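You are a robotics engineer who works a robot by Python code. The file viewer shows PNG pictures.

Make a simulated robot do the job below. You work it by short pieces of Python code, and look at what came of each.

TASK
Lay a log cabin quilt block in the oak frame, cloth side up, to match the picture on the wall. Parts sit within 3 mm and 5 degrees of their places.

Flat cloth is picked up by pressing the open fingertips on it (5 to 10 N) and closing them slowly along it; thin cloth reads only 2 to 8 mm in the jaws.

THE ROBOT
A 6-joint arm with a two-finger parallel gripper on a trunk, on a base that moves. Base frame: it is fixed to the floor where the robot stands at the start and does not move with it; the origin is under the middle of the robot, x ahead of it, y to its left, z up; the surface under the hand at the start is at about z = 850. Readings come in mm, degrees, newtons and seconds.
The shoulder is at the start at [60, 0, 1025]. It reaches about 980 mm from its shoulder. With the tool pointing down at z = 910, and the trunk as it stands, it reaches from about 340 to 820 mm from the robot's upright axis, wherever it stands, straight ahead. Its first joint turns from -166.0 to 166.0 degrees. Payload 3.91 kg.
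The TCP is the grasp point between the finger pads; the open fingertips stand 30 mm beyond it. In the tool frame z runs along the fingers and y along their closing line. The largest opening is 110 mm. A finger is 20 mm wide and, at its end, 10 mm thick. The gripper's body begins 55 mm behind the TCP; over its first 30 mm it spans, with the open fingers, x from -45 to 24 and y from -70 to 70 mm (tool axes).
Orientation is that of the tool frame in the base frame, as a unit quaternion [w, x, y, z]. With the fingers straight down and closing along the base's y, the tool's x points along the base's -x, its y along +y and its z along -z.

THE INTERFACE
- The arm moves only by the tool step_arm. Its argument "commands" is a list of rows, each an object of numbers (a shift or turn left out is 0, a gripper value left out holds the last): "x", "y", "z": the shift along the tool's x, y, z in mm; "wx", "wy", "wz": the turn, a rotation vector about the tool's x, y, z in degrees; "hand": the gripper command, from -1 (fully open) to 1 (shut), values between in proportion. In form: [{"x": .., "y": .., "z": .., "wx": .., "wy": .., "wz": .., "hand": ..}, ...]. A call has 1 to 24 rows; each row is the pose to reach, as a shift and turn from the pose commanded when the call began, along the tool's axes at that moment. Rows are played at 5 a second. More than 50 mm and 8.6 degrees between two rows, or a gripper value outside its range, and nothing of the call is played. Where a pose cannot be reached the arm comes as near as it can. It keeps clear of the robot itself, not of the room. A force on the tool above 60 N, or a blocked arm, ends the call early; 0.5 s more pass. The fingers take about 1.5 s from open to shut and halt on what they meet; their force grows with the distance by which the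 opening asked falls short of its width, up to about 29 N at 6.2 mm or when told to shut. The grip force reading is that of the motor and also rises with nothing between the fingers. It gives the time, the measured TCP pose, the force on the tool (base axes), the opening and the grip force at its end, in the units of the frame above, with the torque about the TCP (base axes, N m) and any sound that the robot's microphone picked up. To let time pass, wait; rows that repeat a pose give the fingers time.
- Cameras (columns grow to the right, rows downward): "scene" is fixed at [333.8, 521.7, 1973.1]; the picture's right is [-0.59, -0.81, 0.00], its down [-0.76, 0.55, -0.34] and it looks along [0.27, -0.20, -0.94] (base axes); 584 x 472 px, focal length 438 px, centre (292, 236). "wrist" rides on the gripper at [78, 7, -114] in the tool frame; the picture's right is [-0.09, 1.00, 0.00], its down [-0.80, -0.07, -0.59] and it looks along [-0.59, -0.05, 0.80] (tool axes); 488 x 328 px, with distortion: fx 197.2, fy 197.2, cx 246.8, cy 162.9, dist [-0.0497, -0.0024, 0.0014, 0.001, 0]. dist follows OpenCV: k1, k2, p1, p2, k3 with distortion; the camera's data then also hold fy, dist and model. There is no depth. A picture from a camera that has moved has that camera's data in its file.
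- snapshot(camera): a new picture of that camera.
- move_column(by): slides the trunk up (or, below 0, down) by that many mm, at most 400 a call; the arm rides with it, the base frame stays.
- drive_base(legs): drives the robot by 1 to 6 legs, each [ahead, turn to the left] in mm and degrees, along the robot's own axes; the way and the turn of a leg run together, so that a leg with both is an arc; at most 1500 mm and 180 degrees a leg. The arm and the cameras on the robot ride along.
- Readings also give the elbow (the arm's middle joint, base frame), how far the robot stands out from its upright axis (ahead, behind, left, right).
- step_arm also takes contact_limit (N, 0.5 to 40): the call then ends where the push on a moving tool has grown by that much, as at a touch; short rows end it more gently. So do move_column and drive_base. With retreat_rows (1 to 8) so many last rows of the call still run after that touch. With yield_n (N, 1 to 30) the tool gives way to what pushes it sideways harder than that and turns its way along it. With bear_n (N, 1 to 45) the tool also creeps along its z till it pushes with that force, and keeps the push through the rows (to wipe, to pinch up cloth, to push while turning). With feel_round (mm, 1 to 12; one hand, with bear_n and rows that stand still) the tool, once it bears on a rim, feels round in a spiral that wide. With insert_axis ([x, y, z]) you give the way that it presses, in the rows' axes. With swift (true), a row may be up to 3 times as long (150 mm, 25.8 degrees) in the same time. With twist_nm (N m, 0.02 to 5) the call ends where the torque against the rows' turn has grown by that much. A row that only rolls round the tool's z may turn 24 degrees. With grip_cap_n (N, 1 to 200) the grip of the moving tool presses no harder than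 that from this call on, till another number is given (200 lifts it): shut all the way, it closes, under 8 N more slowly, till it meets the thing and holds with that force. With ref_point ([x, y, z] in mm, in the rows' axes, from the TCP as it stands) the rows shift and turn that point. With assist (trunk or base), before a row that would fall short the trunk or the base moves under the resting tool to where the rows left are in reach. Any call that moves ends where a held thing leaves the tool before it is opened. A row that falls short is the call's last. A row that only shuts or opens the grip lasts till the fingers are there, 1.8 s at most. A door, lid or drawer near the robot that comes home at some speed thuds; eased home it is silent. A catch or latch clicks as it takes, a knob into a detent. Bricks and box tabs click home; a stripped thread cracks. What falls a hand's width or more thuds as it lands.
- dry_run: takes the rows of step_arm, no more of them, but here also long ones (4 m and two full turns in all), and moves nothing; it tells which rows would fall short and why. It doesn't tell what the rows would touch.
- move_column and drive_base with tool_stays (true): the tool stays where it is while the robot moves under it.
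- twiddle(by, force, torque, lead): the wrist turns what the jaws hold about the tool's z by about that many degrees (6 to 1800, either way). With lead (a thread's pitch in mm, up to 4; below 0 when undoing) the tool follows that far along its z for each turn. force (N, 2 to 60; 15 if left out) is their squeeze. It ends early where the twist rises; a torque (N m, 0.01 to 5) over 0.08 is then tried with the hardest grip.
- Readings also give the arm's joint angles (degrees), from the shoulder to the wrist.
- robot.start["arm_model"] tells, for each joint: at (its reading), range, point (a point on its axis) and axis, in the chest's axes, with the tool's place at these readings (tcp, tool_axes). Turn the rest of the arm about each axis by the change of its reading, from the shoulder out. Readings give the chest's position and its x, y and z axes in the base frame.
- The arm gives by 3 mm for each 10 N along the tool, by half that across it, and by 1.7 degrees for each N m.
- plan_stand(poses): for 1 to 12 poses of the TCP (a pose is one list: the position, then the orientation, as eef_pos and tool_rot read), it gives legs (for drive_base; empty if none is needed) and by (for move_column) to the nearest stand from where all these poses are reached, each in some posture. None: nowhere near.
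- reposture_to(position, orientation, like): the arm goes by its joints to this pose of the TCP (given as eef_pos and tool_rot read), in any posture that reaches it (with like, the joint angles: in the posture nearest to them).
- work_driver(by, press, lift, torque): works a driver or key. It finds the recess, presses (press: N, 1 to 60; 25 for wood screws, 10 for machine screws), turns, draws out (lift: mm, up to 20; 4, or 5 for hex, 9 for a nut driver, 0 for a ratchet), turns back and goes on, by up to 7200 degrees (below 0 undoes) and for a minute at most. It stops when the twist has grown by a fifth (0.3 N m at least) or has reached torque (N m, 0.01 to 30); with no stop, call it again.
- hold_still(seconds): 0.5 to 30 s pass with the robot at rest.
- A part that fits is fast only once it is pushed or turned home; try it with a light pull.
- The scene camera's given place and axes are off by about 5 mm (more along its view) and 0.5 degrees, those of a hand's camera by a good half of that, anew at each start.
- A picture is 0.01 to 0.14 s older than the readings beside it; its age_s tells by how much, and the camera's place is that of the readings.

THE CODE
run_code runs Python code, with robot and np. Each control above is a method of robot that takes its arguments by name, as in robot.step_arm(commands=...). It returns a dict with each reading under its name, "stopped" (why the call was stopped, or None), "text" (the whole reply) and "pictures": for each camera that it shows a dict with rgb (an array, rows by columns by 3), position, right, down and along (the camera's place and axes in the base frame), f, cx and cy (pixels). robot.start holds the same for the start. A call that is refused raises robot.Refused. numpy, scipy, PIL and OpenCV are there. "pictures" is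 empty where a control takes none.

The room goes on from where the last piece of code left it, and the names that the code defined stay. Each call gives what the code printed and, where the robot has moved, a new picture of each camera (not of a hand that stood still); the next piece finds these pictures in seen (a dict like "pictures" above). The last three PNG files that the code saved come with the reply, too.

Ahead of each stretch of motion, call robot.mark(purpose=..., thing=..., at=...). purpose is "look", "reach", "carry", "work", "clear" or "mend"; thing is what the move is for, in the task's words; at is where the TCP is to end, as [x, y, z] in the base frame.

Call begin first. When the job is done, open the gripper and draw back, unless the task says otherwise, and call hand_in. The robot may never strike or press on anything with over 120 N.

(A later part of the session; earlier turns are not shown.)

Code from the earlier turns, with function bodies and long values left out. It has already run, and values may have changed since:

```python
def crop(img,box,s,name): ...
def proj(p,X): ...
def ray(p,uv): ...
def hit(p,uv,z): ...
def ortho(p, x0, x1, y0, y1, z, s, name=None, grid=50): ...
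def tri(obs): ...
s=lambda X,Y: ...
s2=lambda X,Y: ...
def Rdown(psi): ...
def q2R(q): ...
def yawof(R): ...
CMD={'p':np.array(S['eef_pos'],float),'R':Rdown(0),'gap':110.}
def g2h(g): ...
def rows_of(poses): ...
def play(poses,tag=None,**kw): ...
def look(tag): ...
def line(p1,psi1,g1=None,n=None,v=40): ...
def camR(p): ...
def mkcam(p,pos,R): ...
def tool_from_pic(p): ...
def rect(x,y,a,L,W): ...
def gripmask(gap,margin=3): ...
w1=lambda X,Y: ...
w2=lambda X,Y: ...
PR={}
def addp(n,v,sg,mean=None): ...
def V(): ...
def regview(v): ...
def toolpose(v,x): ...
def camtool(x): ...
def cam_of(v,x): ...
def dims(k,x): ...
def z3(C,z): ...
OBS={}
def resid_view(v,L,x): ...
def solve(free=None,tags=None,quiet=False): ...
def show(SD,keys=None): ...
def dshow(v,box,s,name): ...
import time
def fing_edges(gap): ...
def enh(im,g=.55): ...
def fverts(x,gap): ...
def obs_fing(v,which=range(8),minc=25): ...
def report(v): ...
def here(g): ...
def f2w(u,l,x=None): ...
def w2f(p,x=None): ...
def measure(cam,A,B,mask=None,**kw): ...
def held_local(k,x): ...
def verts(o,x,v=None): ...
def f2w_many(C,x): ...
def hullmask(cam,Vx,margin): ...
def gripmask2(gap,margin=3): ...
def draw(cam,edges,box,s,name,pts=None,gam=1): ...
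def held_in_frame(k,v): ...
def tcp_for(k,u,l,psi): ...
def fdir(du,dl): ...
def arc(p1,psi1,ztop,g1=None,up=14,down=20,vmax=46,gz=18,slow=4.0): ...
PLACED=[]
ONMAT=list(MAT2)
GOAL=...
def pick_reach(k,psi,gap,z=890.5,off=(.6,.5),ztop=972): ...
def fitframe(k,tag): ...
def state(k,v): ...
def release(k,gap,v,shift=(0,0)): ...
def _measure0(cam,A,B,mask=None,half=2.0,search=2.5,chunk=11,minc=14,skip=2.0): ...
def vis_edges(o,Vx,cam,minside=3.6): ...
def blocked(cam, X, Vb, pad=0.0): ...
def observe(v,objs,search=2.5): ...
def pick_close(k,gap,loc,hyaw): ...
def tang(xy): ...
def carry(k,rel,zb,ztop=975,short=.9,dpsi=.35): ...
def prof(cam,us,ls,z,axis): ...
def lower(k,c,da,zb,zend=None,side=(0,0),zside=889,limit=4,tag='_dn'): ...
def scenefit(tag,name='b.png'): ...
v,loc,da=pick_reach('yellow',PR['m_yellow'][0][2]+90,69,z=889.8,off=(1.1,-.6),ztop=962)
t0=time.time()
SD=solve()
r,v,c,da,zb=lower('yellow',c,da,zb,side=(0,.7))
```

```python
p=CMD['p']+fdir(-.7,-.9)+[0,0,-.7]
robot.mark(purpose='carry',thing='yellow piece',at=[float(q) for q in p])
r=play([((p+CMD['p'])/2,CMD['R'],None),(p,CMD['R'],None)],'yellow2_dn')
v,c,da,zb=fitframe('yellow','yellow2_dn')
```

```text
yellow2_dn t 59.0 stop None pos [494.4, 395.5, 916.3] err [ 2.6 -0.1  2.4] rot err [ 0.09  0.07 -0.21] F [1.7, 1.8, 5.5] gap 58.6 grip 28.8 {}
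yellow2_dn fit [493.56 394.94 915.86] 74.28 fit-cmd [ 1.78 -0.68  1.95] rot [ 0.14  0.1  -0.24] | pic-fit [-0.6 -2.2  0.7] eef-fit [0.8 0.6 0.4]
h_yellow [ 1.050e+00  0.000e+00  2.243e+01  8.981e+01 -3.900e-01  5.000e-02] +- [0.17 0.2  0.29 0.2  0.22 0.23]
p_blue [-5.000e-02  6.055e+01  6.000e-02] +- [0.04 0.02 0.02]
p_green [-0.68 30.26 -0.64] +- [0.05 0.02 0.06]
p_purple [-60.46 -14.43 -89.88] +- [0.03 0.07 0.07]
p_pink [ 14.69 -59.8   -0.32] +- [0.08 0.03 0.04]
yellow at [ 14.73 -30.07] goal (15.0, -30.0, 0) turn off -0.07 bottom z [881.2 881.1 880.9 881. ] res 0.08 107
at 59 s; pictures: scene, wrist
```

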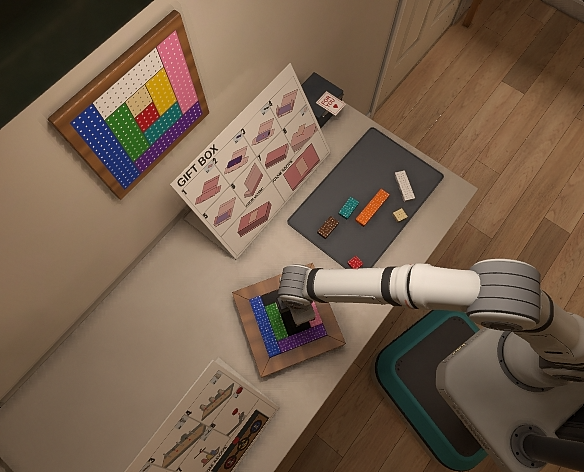

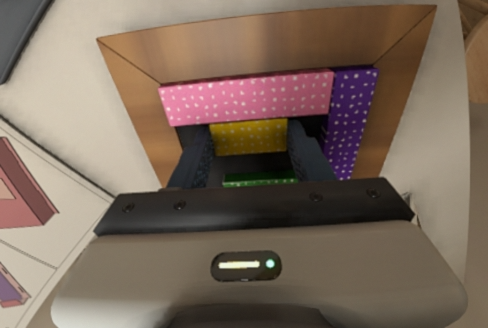

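```python
x=V(); cam=cam_of(v,x); pz=x['Fz'][0]-x['Fd'][0]+x['h'][0]; print(pz)
ls=np.arange(-18,-11.9,.25)
for l_,q in zip(ls,prof(cam,np.linspace(0,35,60),ls,pz,0)): print(l_,q.round())
ls=np.arange(-48,-41.9,.25)
for l_,q in zip(ls,prof(cam,np.linspace(-5,35,60),ls,pz,0)): print(l_,q.round())
```

```text
892.1917722950838
-18.0 [79. 57.  4.]
-17.75 [79. 57.  6.]
-17.5 [79. 58.  7.]
-17.25 [79. 58.  9.]
-17.0 [78. 58. 11.]
-16.75 [78. 58. 13.]
-16.5 [77. 58. 14.]
-16.25 [76. 58. 16.]
-16.0 [74. 57. 17.]
-15.75 [71. 55. 17.]
-15.5 [67. 52. 17.]
-15.25 [62. 48. 16.]
-15.0 [57. 44. 15.]
-14.75 [50. 39. 13.]
-14.5 [44. 33. 11.]
-14.25 [37. 28. 10.]
-14.0 [32. 24.  8.]
-13.75 [26. 20.  6.]
-13.5 [22. 17.  5.]
-13.25 [19. 15.  5.]
-13.0 [17. 14.  6.]
-12.75 [17. 13.  7.]
-12.5 [16. 13.  8.]
-12.25 [16. 13.  9.]
-12.0 [16. 14. 10.]
-48.0 [176.  95. 117.]
-47.75 [176.  95. 117.]
-47.5 [176.  94. 118.]
-47.25 [176.  94. 118.]
-47.0 [175.  94. 118.]
-46.75 [173.  94. 117.]
-46.5 [170.  94. 115.]
-46.25 [166.  92. 112.]
-46.0 [158.  90. 104.]
-45.75 [149.  84.  96.]
-45.5 [136.  77.  84.]
-45.25 [122.  68.  69.]
-45.0 [107.  60.  53.]
-44.75 [98. 53. 38.]
-44.5 [93. 53. 28.]
-44.25 [93. 59. 22.]
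-44.0 [99. 67. 21.]
-43.75 [109.  78.  20.]
-43.5 [118.  89.  22.]
-43.25 [128.  98.  23.]
-43.0 [135. 105.  23.]
-42.75 [139. 110.  22.]
-42.5 [142. 113.  20.]
-42.25 [144. 115.  18.]
-42.0 [145. 115.  16.]
at 59 s; pictures: none, as the robot has not moved
```

```python
p0=CMD['p'].copy(); p=p0+fdir(.9,-1.15)+[0,0,1.4]
robot.mark(purpose='carry',thing='yellow piece',at=[float(q) for q in p])
r=play([(p0+fdir(.45,-.55)+[0,0,1.4],CMD['R'],None),(p,CMD['R'],None)],'yellow3_dn')
v,c,da,zb=fitframe('yellow','yellow3_dn')
def edge50(cam,us,ls,z,axis,ch=None):
    I=prof(cam,us,ls,z,axis); t=ls if axis==0 else us; lo,hi=I[:3].mean(0),I[-3:].mean(0); f=(I-lo)@(hi-lo)/((hi-lo)**2).sum()
    j=np.flatnonzero((f[:-1]<.5)&(f[1:]>=.5))[0]; return round(float(t[j]+(t[j+1]-t[j])*(.5-f[j])/(f[j+1]-f[j])),2)
cam=cam_of(v,V()); print(edge50(cam,np.linspace(0,35,60),np.arange(-18.5,-12,.25),pz,0))
```

```text
yellow3_dn t 59.5 stop None pos [492.4, 394.6, 915.1] err [ 0.1  0.3 -0.2] rot err [ 0.02  0.16 -0.21] F [0.1, -0.1, 0.1] gap 58.6 grip 28.4 {}
yellow3_dn fit [493.1  394.31 915.89] 74.34 fit-cmd [0.76 0.03 0.58] rot [ 0.01  0.21 -0.18] | pic-fit [-0.1 -1.3 -0.4] eef-fit [-0.7  0.3 -0.8]
h_yellow [ 1.060e+00  0.000e+00  2.240e+01  8.982e+01 -3.900e-01  4.000e-02] +- [0.17 0.2  0.28 0.19 0.22 0.23]
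p_blue [-5.000e-02  6.055e+01  6.000e-02] +- [0.04 0.02 0.02]
p_green [-0.68 30.26 -0.64] +- [0.05 0.02 0.06]
p_purple [-60.46 -14.42 -89.89] +- [0.03 0.06 0.07]
p_pink [ 14.7  -59.81  -0.29] +- [0.07 0.02 0.04]
yellow at [ 14.41 -30.9 ] goal (15.0, -30.0, 0) turn off -0.02 bottom z [881.3 881.1 880.9 881.1] res 0.1 110
-15.41
at 60 s; pictures: scene, wrist
```

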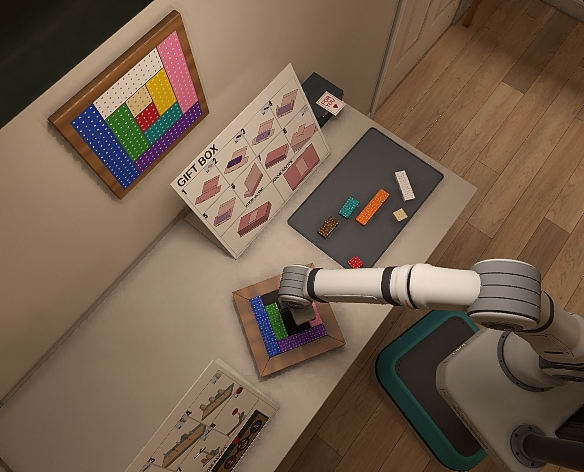

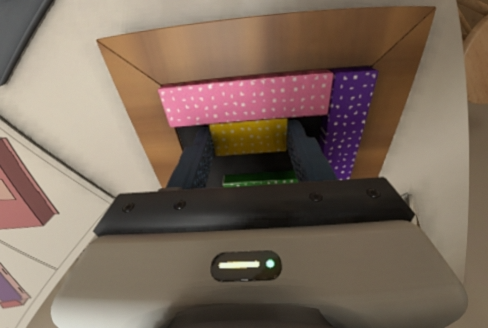

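```python
PR['h_yellow'][1][2]=23.6; PR['h_yellow'][2][2]=.08; PR['h_green'][1][2]=23.9; PR['h_green'][2][2]=.08; PR['h_pink'][1][2]=23.9; PR['h_pink'][2][2]=.1
show(solve(['h_yellow'],[t for t in OBS if 'h_yellow' in OBS[t][0]['objs']]))
w=release('yellow',68,v)
v,loc,da=pick_reach('white',PR['m_white'][0][2],44,z=890.3,off=(1.5,-.9),ztop=968)
scenefit('scene4');
```

```text
{'yellow_close': (121, 0.23), 'yellow_h': (115, 0.12), 'yellow_dn': (105, 0.09), 'yellow2_dn': (107, 0.09), 'yellow3_dn': (110, 0.1)}
h_yellow [ 3.900e-01  0.000e+00  2.354e+01  8.985e+01 -5.500e-01  4.000e-02] +- [0.07 0.2  0.08 0.2  0.22 0.23]
yellow_open t 60.3 stop None pos [493.5, 394.0, 916.4] err [ 1.2 -0.3  1.1] rot err [ 0.02  0.16 -0.21] F [0.5, 0.2, 0.8] gap 67.3 grip 0.0 {'mean force': [0.11, 0.38, 0.41]}
{'yellow_open': (104, 0.13)}
held at [ 14.41 -30.2 ] -0.06
p_yellow [ 15.03 -30.19  -0.13] +- [0.14 0.11 0.27]
yellow_open fit [493.95 393.79 915.59] 74.36 fit-cmd [ 1.61 -0.49  0.28] rot [-0.02  0.2  -0.17] | pic-fit [-0.4 -1.  -0.5] eef-fit [-0.5  0.2  0.8]
white_pre t 64.1 stop None pos [594.3, -56.4, 890.0] err [ 2.5 -0.9 -0.3] rot err [-0.09  0.13  0.1 ] F [0.6, 0.1, 1.2] gap 44.6 grip 0.0 {}
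white_pre fit [593.64 -55.98 890.14] -22.17 fit-cmd [ 1.8  -0.46 -0.16] rot [-0.09  0.18  0.08] | pic-fit [-0.3  0.7 -0.2] eef-fit [ 0.7 -0.4 -0.1]
white in tool [ 0.06 -0.45 23.82] turn -0.1 n 107
scene res 0.13
at 64 s; pictures: scene, wrist, a.png, b.png
```

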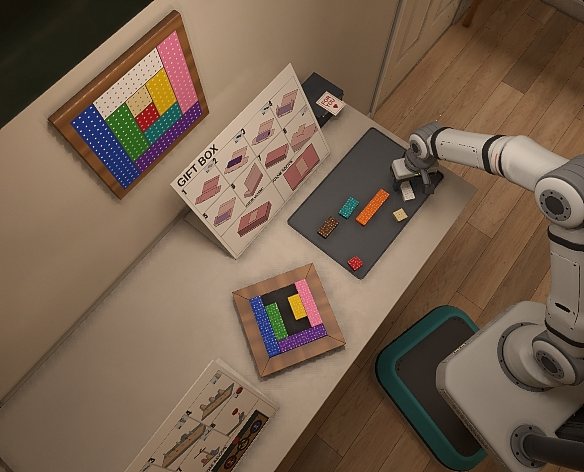

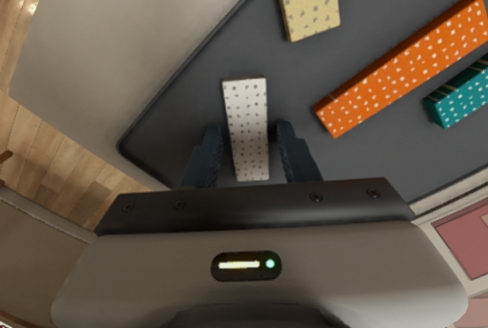

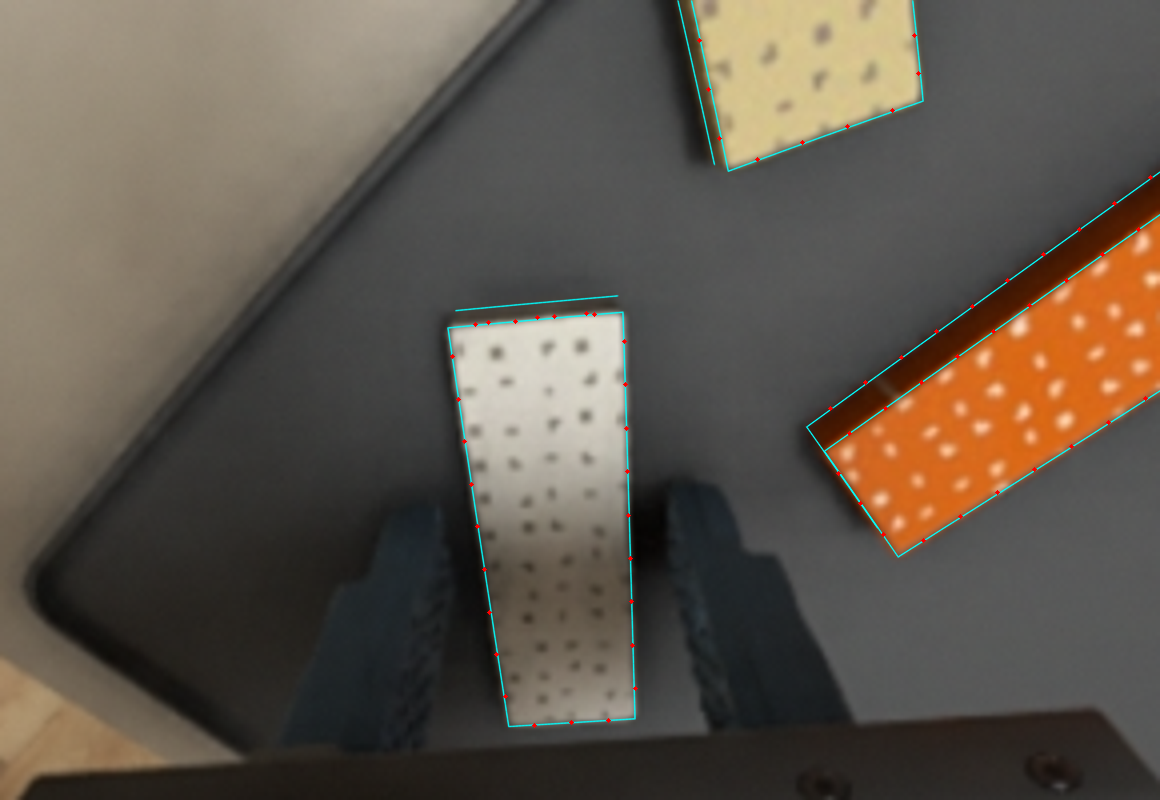

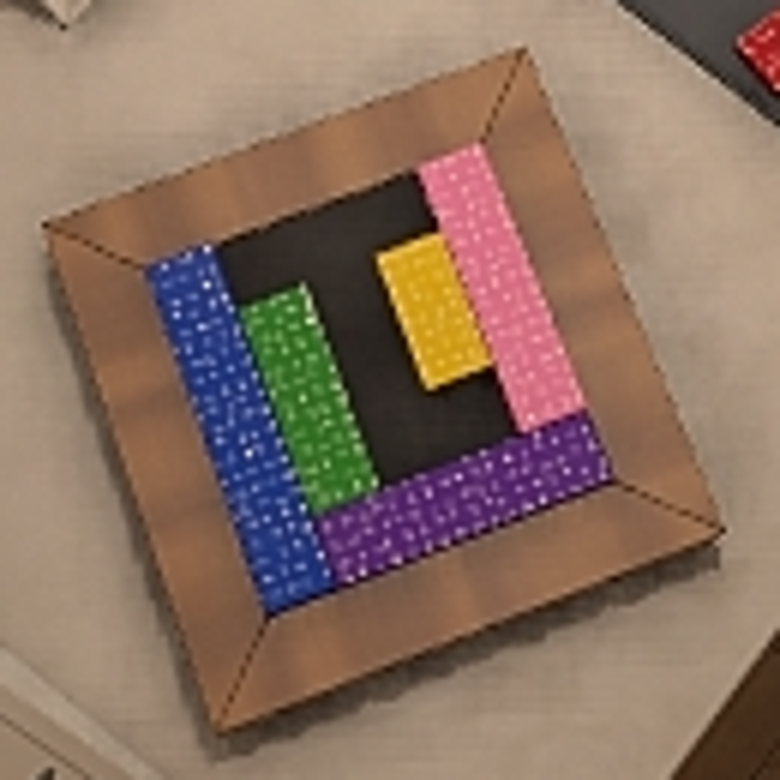

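```python
def pick_close(k,gap,loc,hyaw):
    r=play([here(gap)],k+'_close'); v=look(k+'_close'); regview(v); ONMAT.remove('m_'+k)
    addp('h_'+k,[loc[0],0,loc[2]+.15,hyaw,0,0],[.5,.2,.12,.4,.25,.25])
    for se in(3,2.5): observe(v,ONMAT+['h_'+k],se); SD=solve(['v_'+v['tag'],'h_'+k],[v['tag']],quiet=se==3)
    show(SD,['h_'+k]); return r
r=pick_close('white',22,loc,0); assert 26<r['finger_gap']<30
OFFF=np.array([1.5,-0.8,0.2]); GOAL['white']=(60.15,.3,-90)
v,c,da,zb=carry('white',90,895.5,ztop=968,dpsi=.15,short=.5)
dshow(v,(130,0,450,200),4.4,'a.png')
```

```text
white_close t 64.9 stop None pos [594.0, -55.7, 891.2] err [ 2.2 -0.2  0.9] rot err [-0.09  0.13  0.1 ] F [0.0, -0.2, 0.7] gap 29.0 grip 18.4 {'mean force': [-0.04, 0.12, -0.19]}
{'white_close': (96, 0.1)}
h_white [ 0.42  0.11 24.02 -0.22  0.09 -0.03] +- [0.09 0.1  0.11 0.18 0.18 0.25]
white_h t 68.9 stop None pos [545.6, 412.1, 930.8] err [ 1.4  0.  -0.9] rot err [ 0.    0.   -0.06] F [-0.1, -0.1, 0.3] gap 28.4 grip 28.2 {}
white_h fit [545.79 411.36 930.1 ] 74.65 fit-cmd [ 1.61 -0.72 -1.61] rot [-0.04  0.04 -0.05] | pic-fit [-0.2  0.  -0.3] eef-fit [-0.2  0.7  0.7]
h_white [ 5.000e-01  1.500e-01  2.403e+01 -3.500e-01  0.000e+00 -2.000e-02] +- [0.07 0.08 0.11 0.14 0.15 0.24]
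p_blue [-5.000e-02  6.055e+01  6.000e-02] +- [0.04 0.02 0.02]
p_green [-0.68 30.27 -0.65] +- [0.05 0.02 0.06]
p_purple [-60.47 -14.41 -89.93] +- [0.03 0.05 0.06]
p_pink [ 14.72 -59.84  -0.25] +- [0.06 0.02 0.03]
p_yellow [ 15.03 -30.21  -0.12] +- [0.09 0.09 0.2 ]
white at [6.059e+01 5.000e-02] goal (60.15, 0.3, -90) turn off 0.45 bottom z [893.7 893.7 893.6 893.7] res 0.09 93
at 69 s; pictures: scene, wrist, a.png
```

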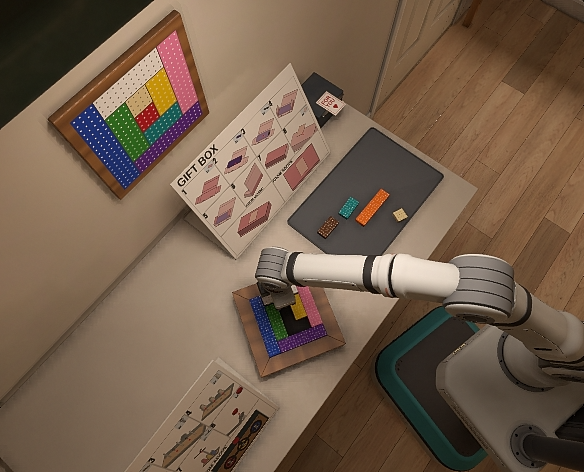

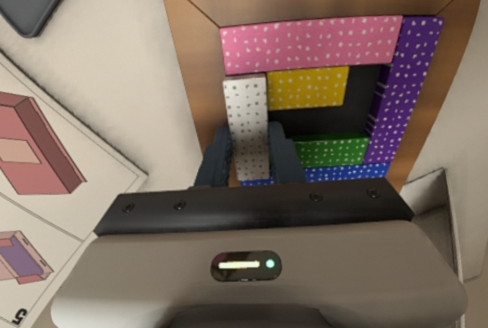

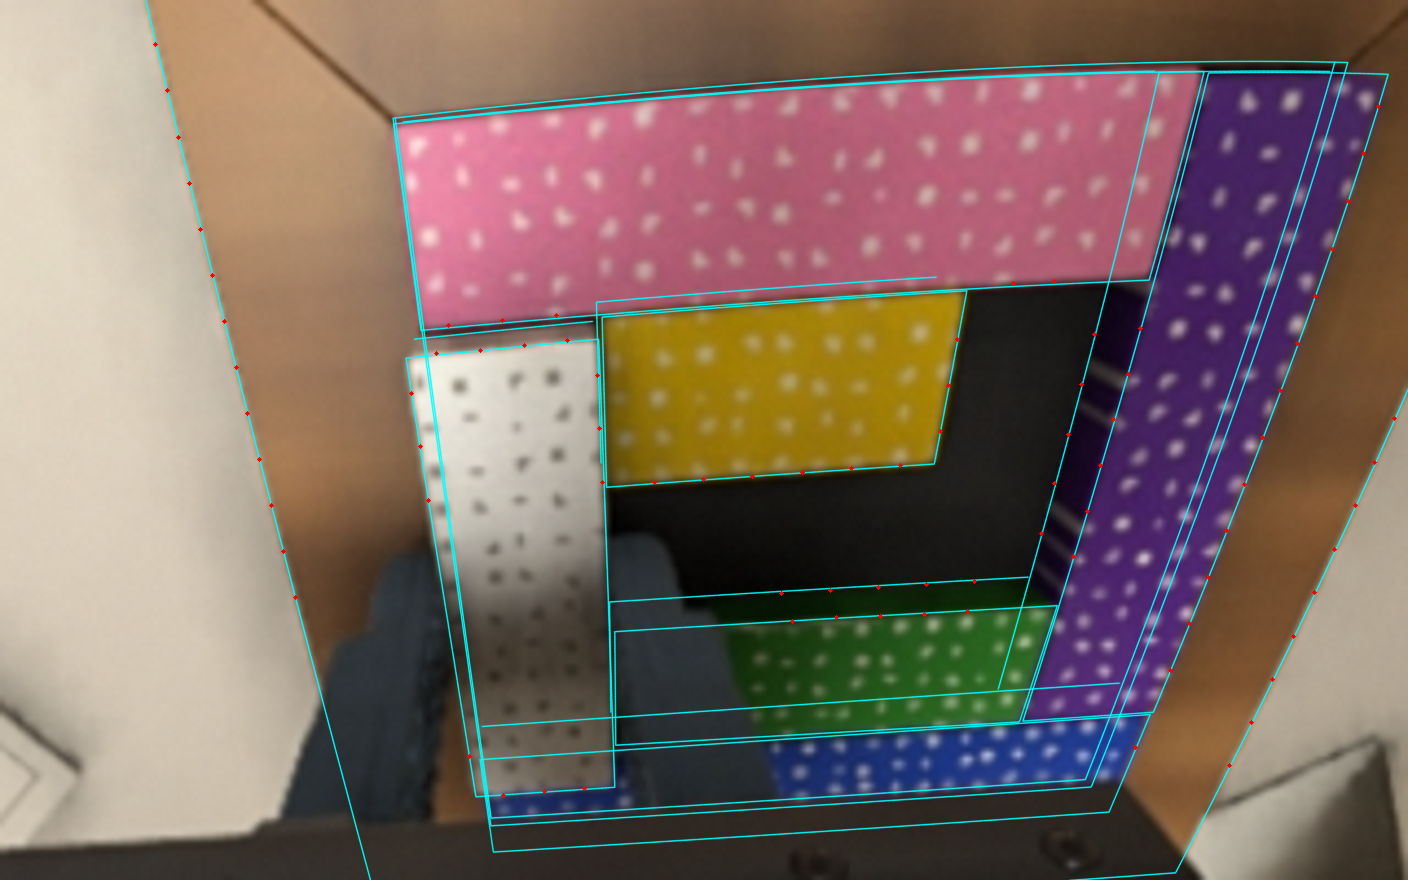

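```python
def lower(k,c,da,zb,zend=None,limit=4,tag='_dn',first=(.2,.9)):
    zfl=PR['Fz'][0][0]-PR['Fd'][0][0]; zend=zfl+.3 if zend is None else zend
    d=fdir(GOAL[k][0]-c[0],GOAL[k][1]-c[1]); p0=CMD['p'].copy(); psi=yawof(CMD['R'])-da; z0=zb.mean(); H=z0-zend
    zs=list(first)
    while zs[-1]<H-1e-6: zs.append(min(H,zs[-1]+(2.0 if H-zs[-1]>4 else 1.3)))
    po=[(p0+d+[0,0,-z],psi,None) for z in zs]
    robot.mark(purpose='carry',thing=k+' piece',at=[float(q) for q in po[-1][0]])
    r=play(po,k+tag,contact_limit=limit); print('rows',len(po)); res=fitframe(k,k+tag)
    if r['stopped']:
        CMD['p'][2]=min(p0[2],max(CMD['p'][2],p0[2]-(z0-res[3].mean())-.3)); print('cmd z now',CMD['p'][2])
    return (r,)+res
GOAL['white']=(60.25,.3,-90)
r,v,c,da,zb=lower('white',c,da,zb,zend=879.4)
draw(cam_of(v,V()),[],(180,0,450,200),5,'a.png',gam=.7)
```

```text
white_dn t 71.3 stop None pos [545.3, 411.9, 918.2] err [ 1.4 -0.5  0.8] rot err [-0.07  0.09 -0.02] F [-0.5, 0.1, -0.9] gap 28.4 grip 28.6 {}
rows 10
white_dn fit [545.41 412.04 917.86] 74.13 fit-cmd [ 1.5  -0.37  0.42] rot [-0.06  0.1  -0.11] | pic-fit [ 0.3 -1.8  0.1] eef-fit [-0.1 -0.1  0.3]
h_white [ 4.900e-01  1.300e-01  2.404e+01 -2.700e-01 -1.000e-02 -2.000e-02] +- [0.07 0.07 0.11 0.13 0.15 0.24]
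p_blue [-5.000e-02  6.055e+01  6.000e-02] +- [0.04 0.02 0.02]
p_green [-0.68 30.27 -0.66] +- [0.05 0.02 0.06]
p_purple [-60.48 -14.41 -89.93] +- [0.02 0.05 0.05]
p_pink [ 14.72 -59.85  -0.24] +- [0.06 0.02 0.03]
p_yellow [ 15.02 -30.22  -0.13] +- [0.07 0.06 0.16]
white at [60.03  0.59] goal (60.25, 0.3, -90) turn off -0.14 bottom z [881.5 881.4 881.3 881.5] res 0.07 80
at 71 s; pictures: scene, wrist, a.png
```

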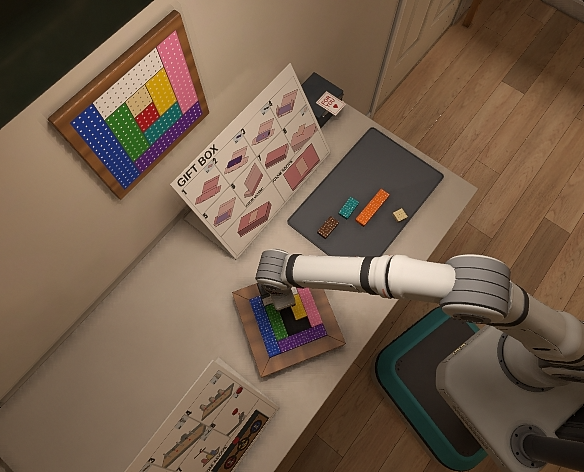

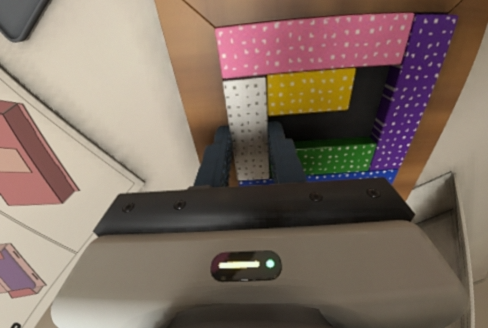

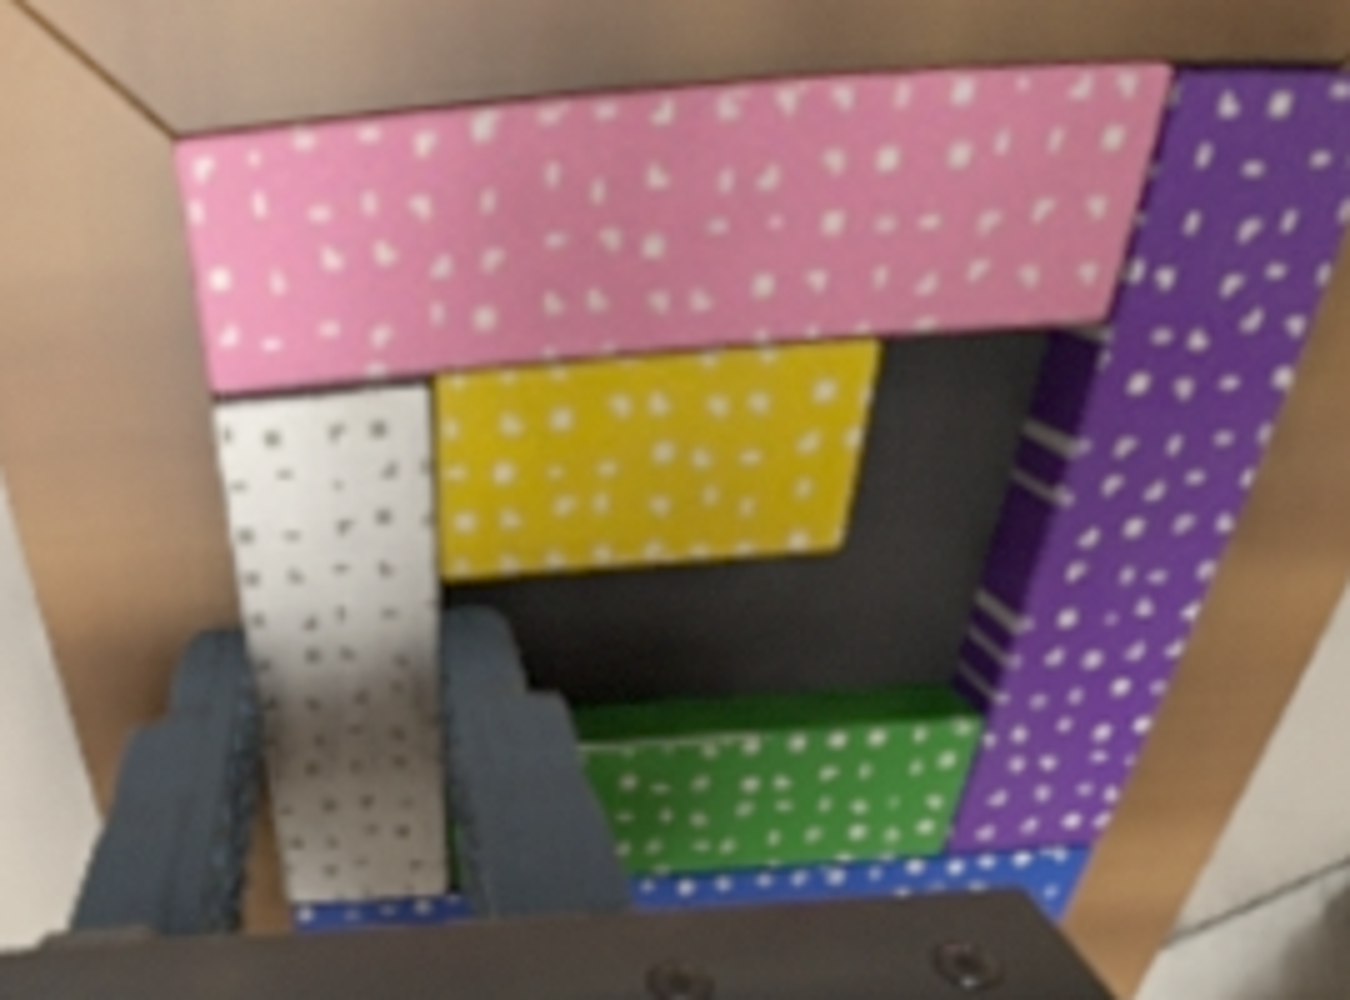

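```python
def release(k,gap,v,dz=0):
    c,a,zb=held_in_frame(k,v); a=GOAL[k][2]+((a-GOAL[k][2]+45)%90-45)
    p=CMD['p']+[0,0,dz]; po=[(p,CMD['R'],None)] if dz else []
    robot.mark(purpose='clear',thing=k+' piece',at=[float(q) for q in p])
    r=play(po+[(p,CMD['R'],gap)],k+'_open'); w=look(k+'_open'); regview(w)
    addp('p_'+k,[c[0],c[1],a],[.4,.4,.4]); PLACED.append('p_'+k)
    for se in(3,2.5): observe(w,PLACED+['Fi','Fo'],se); SD=solve(['v_'+w['tag'],'p_'+k],[w['tag']],quiet=se==3)
    print('held at',c.round(2),round(a,2)); show(SD,['p_'+k]); report(w); return w
w=release('white',38,v,dz=-1.0)
draw(cam_of(w,V()),[],(180,0,450,200),4,'c.png',gam=.7)
print(PR['m_red'][0],PR['m_tan'][0],PR['m_teal'][0])
v,loc,da=pick_reach('red',PR['m_red'][0][2]+180,44,z=890.3,off=(1.5,-.8),ztop=962)
scenefit('scene5');
```

```text
white_open t 72.1 stop None pos [546.0, 411.4, 917.3] err [ 2.1 -1.   0.9] rot err [-0.07  0.09 -0.02] F [-0.3, 0.1, 0.2] gap 37.4 grip 0.0 {}
{'white_open': (74, 0.06)}
held at [60.03  0.59] -90.14
p_white [ 60.05   0.59 -90.15] +- [0.15 0.4  0.39]
white_open fit [545.6  412.19 916.46] 74.11 fit-cmd [ 1.69 -0.22  0.02] rot [-0.04  0.09 -0.13] | pic-fit [ 0.  -0.8 -0.8] eef-fit [ 0.4 -0.8  0.8]
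[499.41094587 198.41613114 -87.89479103] [533.28418435  13.30878079  82.45730252] [633.43561738 112.38860944 -71.96614668]
red_pre t 74.6 stop None pos [498.8, 196.5, 891.2] err [ 0.9 -2.7  0.9] rot err [ 0.17 -0.16  0.  ] F [0.8, -1.0, -0.2] gap 44.4 grip 0.0 {}
red_pre fit [499.48 197.05 890.78] 92.18 fit-cmd [ 1.57 -2.17  0.48] rot [ 0.07 -0.22  0.07] | pic-fit [ 0.9 -0.1 -0.5] eef-fit [-0.7 -0.5  0.4]
red in tool [-1.34  0.12 24.47] turn -0.03 n 70
scene res 0.12
at 75 s; pictures: scene, wrist, c.png, a.png, b.png
```

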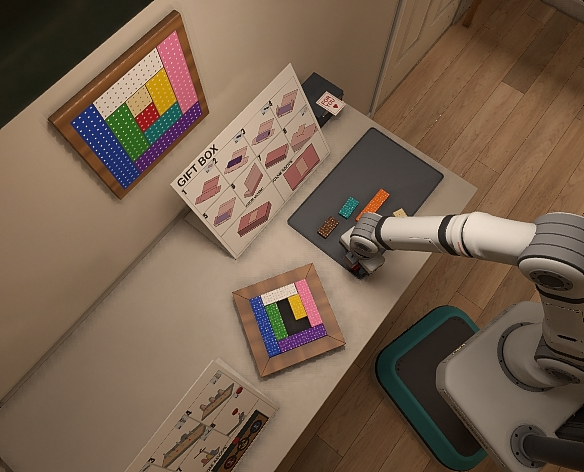

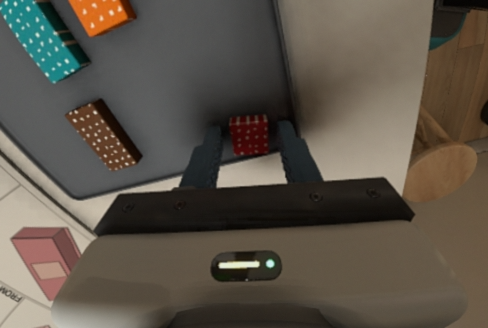

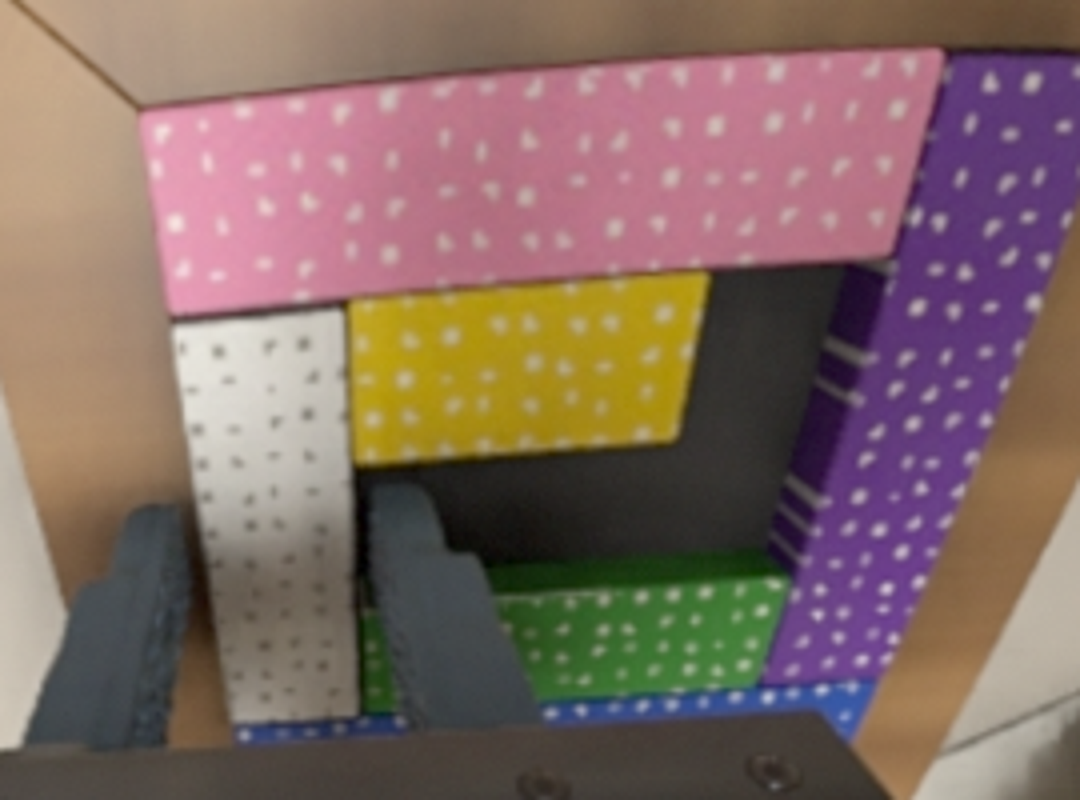

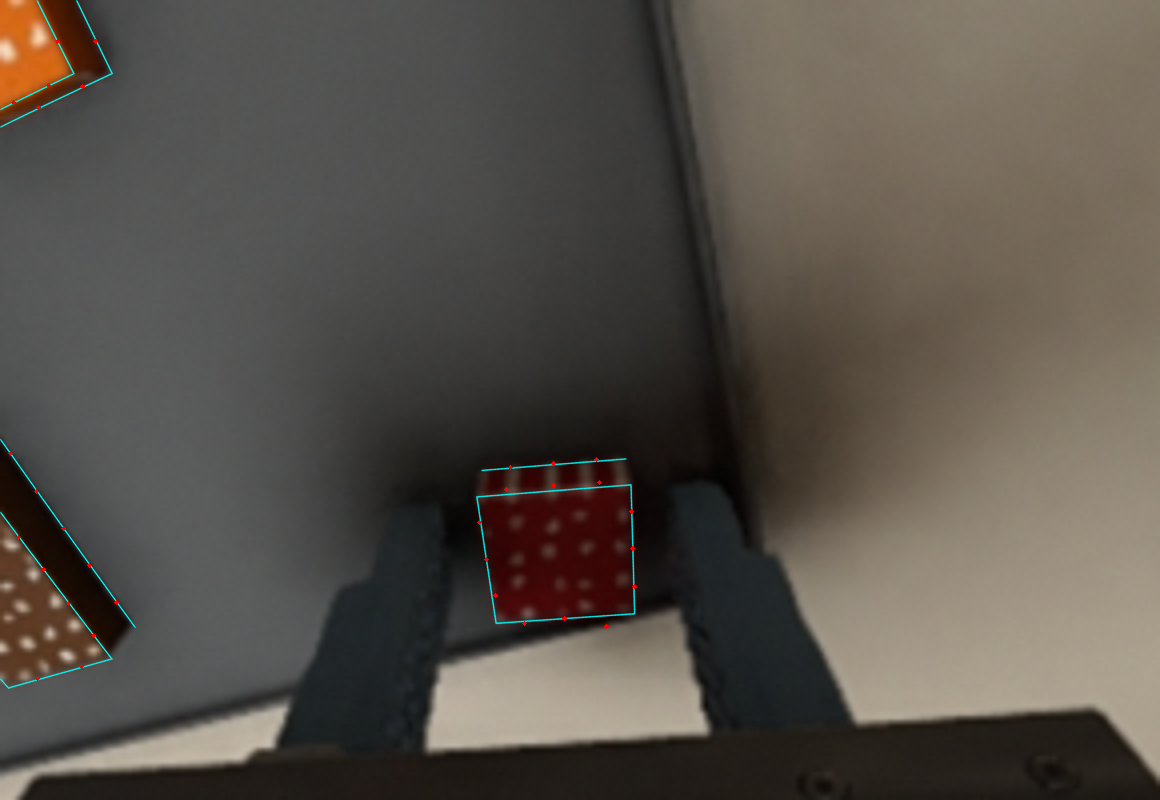

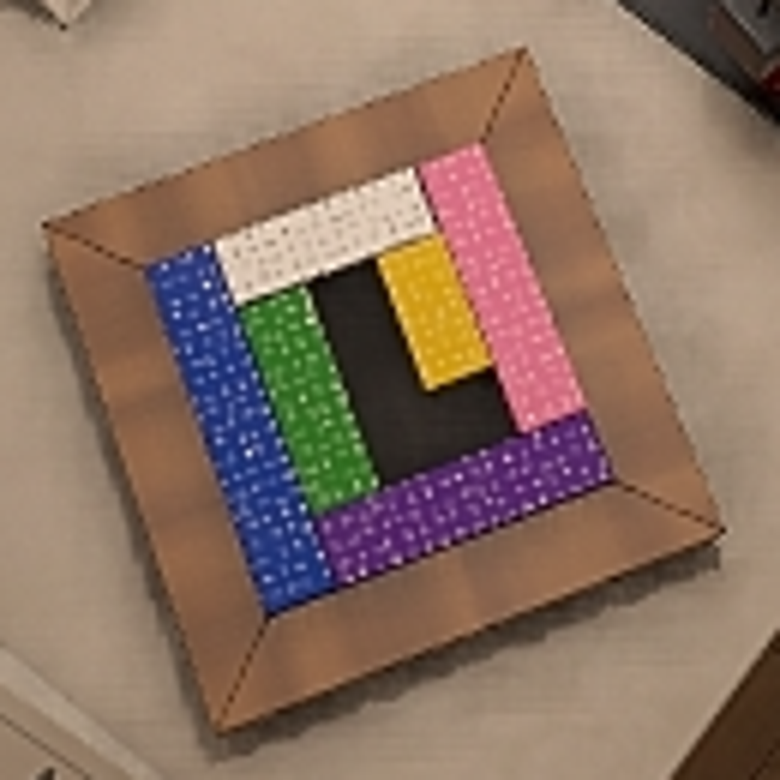

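```python
r=pick_close('red',22,loc,0); assert 26<r['finger_gap']<30
OFFF=np.array([1.6,-0.6,0.0]); GOAL['red']=(-.15,-.05,0)
v,c,da,zb=carry('red',90,895.5,ztop=960,dpsi=0,short=.5)
dshow(v,(130,0,400,200),5,'a.png')
```

```text
red_close t 75.8 stop None pos [499.2, 196.6, 891.7] err [ 1.3 -2.6  1.4] rot err [ 0.17 -0.16  0.  ] F [0.0, -0.3, -0.4] gap 28.4 grip 28.4 {'mean force': [-0.14, 0.05, 0.02]}
{'red_close': (62, 0.1)}
h_red [-1.430e+00  0.000e+00  2.461e+01 -3.000e-02 -6.000e-02  1.000e-02] +- [0.2  0.2  0.12 0.39 0.25 0.25]
red_h t 78.2 stop None pos [485.3, 423.4, 934.0] err [ 0.  -2.4  1.5] rot err [ 0.14 -0.18  0.18] F [0.5, -0.2, -0.3] gap 28.4 grip 28.2 {}
red_h fit [486.36 424.88 933.73] 74.73 fit-cmd [ 1.09 -0.96  1.23] rot [ 0.11 -0.16  0.18] | pic-fit [ 1.3 -0.6  0.5] eef-fit [-1.1 -1.5  0.3]
h_red [-1.110e+00 -0.000e+00  2.461e+01  1.000e-02 -1.100e-01 -0.000e+00] +- [0.16 0.2  0.12 0.39 0.24 0.25]
p_blue [-4.000e-02  6.055e+01  6.000e-02] +- [0.04 0.02 0.02]
p_green [-0.68 30.28 -0.67] +- [0.05 0.02 0.06]
p_purple [-60.48 -14.38 -89.92] +- [0.02 0.05 0.04]
p_pink [ 14.74 -59.87  -0.18] +- [0.05 0.02 0.03]
p_yellow [ 15.02 -30.22  -0.15] +- [0.05 0.04 0.14]
p_white [ 60.2    0.59 -90.22] +- [0.09 0.4  0.21]
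red at [-0.04 -1.  ] goal (-0.15, -0.05, 0) turn off 0.17 bottom z [896.6 896.8 896.8 896.7] res 0.11 103
at 78 s; pictures: scene, wrist, a.png
```

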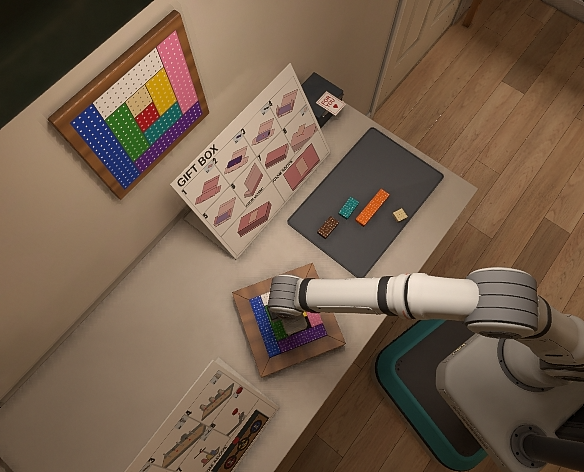

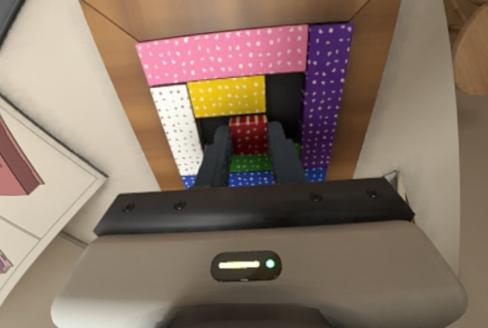

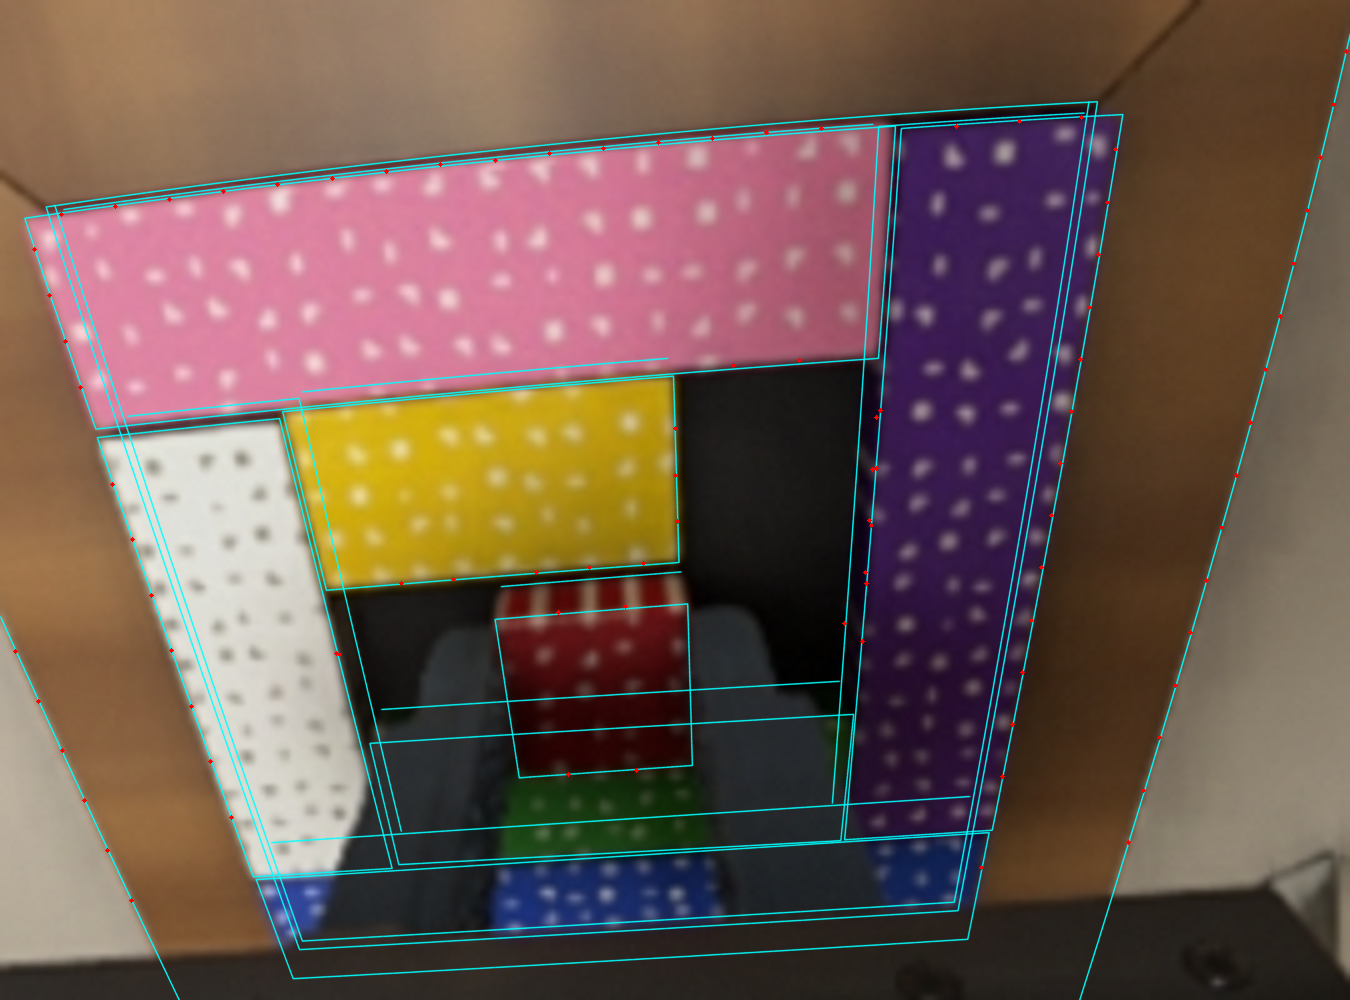

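```python
GOAL['red']=(-.1,-.15,0)
r,v,c,da,zb=lower('red',c,da,zb,zend=879.8,first=(.6,1.8))
draw(cam_of(v,V()),[],(130,0,400,200),5,'a.png',gam=.7)
```

```text
red_dn t 80.6 stop None pos [486.6, 425.9, 917.7] err [ 1.2 -0.8  2.1] rot err [ 0.05 -0.25 -0.22] F [-0.5, -0.5, 2.5] gap 28.4 grip 28.6 {}
rows 11
red_dn fit [487.05 426.02 916.75] 74.2 fit-cmd [ 1.61 -0.66  1.19] rot [ 0.05 -0.2  -0.17] | pic-fit [-0.5 -0.7 -1. ] eef-fit [-0.5 -0.1  0.9]
h_red [-1.110e+00 -0.000e+00  2.461e+01  1.000e-02 -1.100e-01 -0.000e+00] +- [0.16 0.2  0.12 0.39 0.24 0.25]
p_blue [-4.000e-02  6.055e+01  6.000e-02] +- [0.04 0.02 0.02]
p_green [-0.68 30.28 -0.67] +- [0.05 0.02 0.06]
p_purple [-60.48 -14.34 -89.92] +- [0.02 0.05 0.04]
p_pink [ 14.76 -59.9   -0.11] +- [0.05 0.02 0.03]
p_yellow [ 15.02 -30.22  -0.16] +- [0.05 0.04 0.13]
p_white [ 60.23   0.59 -90.24] +- [0.06 0.4  0.15]
red at [0.38 0.25] goal (-0.1, -0.15, 0) turn off -0.35 bottom z [879.7 879.8 879.9 879.7] res 0.07 97
at 81 s; pictures: scene, wrist, a.png
```

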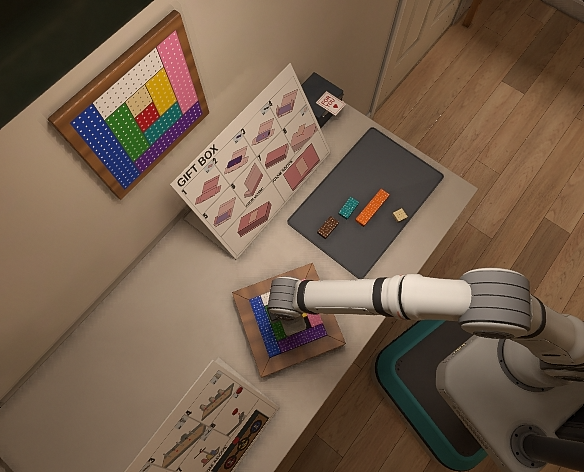

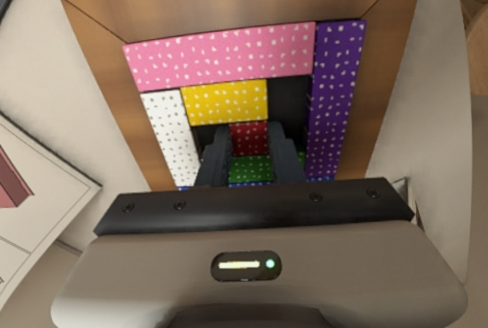

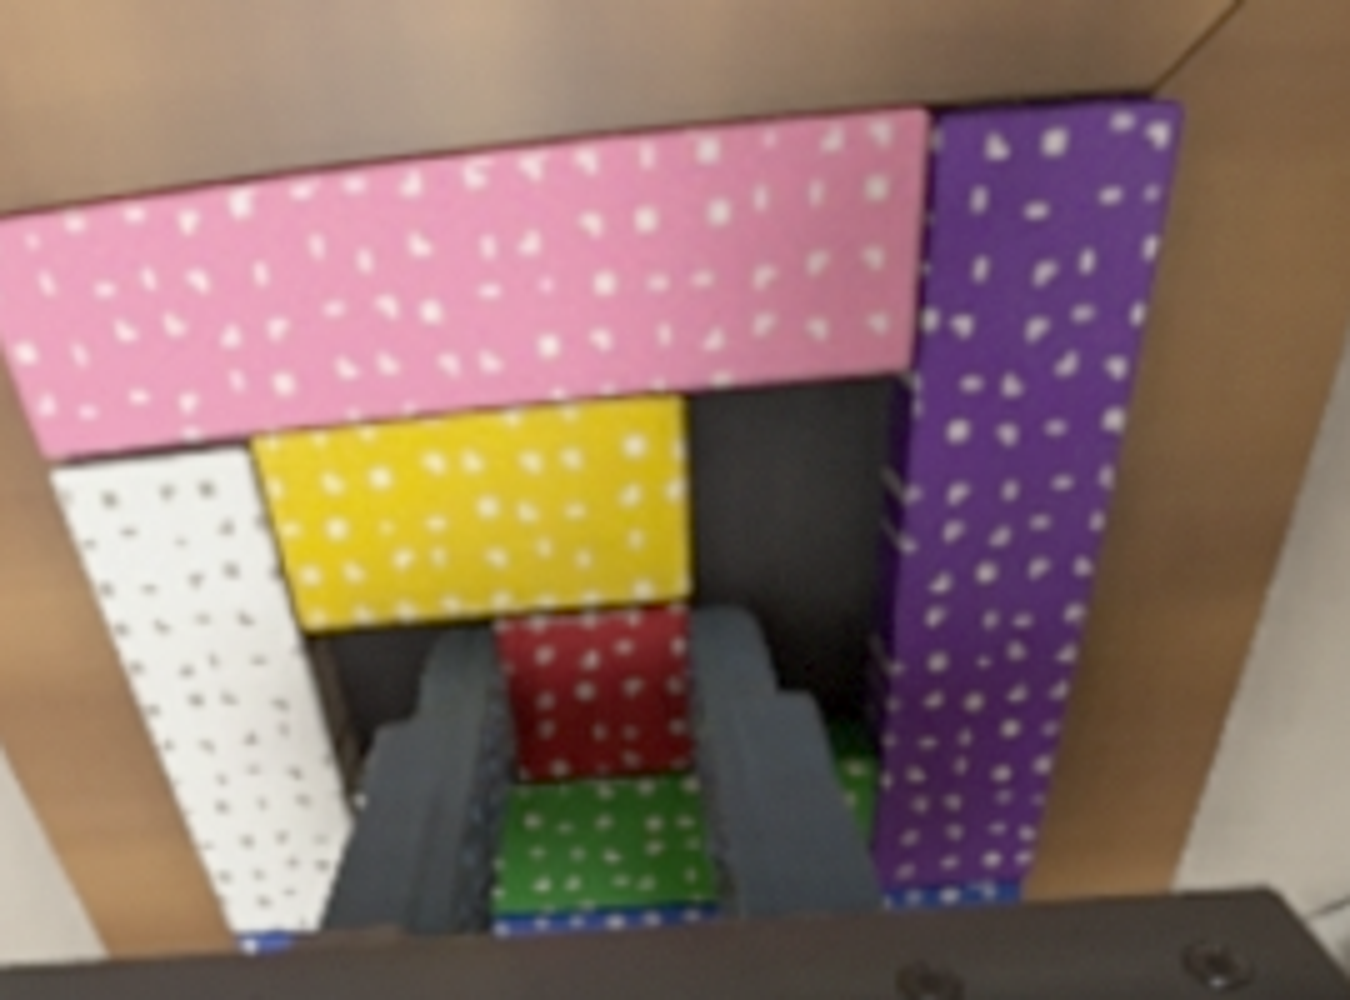

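```python
w=release('red',38,v)
v,loc,da=pick_reach('tan',PR['m_tan'][0][2],44,z=892.3,off=(1.5,-.8),ztop=962)
scenefit('scene6');
```

```text
red_open t 81.2 stop None pos [486.8, 425.6, 916.5] err [ 1.4 -1.1  0.9] rot err [ 0.05 -0.25 -0.06] F [-0.3, -0.1, 0.5] gap 37.8 grip 0.1 {'mean force': [0.05, 0.11, 1.3]}
{'red_open': (97, 0.08)}
held at [0.38 0.25] -0.35
p_red [ 0.44  0.24 -0.35] +- [0.16 0.4  0.4 ]
red_open fit [487.13 425.98 915.21] 74.21 fit-cmd [ 1.69 -0.7  -0.36] rot [ 0.03 -0.18 -0.16] | pic-fit [-0.1 -1.1 -0.9] eef-fit [-0.3 -0.4  1.3]
tan_pre t 84.4 stop None pos [534.0, 14.5, 892.2] err [ 2.2  0.4 -0.1] rot err [-0.09 -0.08 -0.16] F [0.3, -0.3, -0.2] gap 44.3 grip 0.0 {}
tan_pre fit [533.8   13.32 891.72] 82.25 fit-cmd [ 2.01 -0.78 -0.58] rot [-0.17 -0.03 -0.21] | pic-fit [-0.5 -1.9 -0. ] eef-fit [0.2 1.2 0.5]
tan in tool [ 0.08  0.57 25.4 ] turn 0.17 n 26
scene res 0.12
at 84 s; pictures: scene, wrist, a.png, b.png
```

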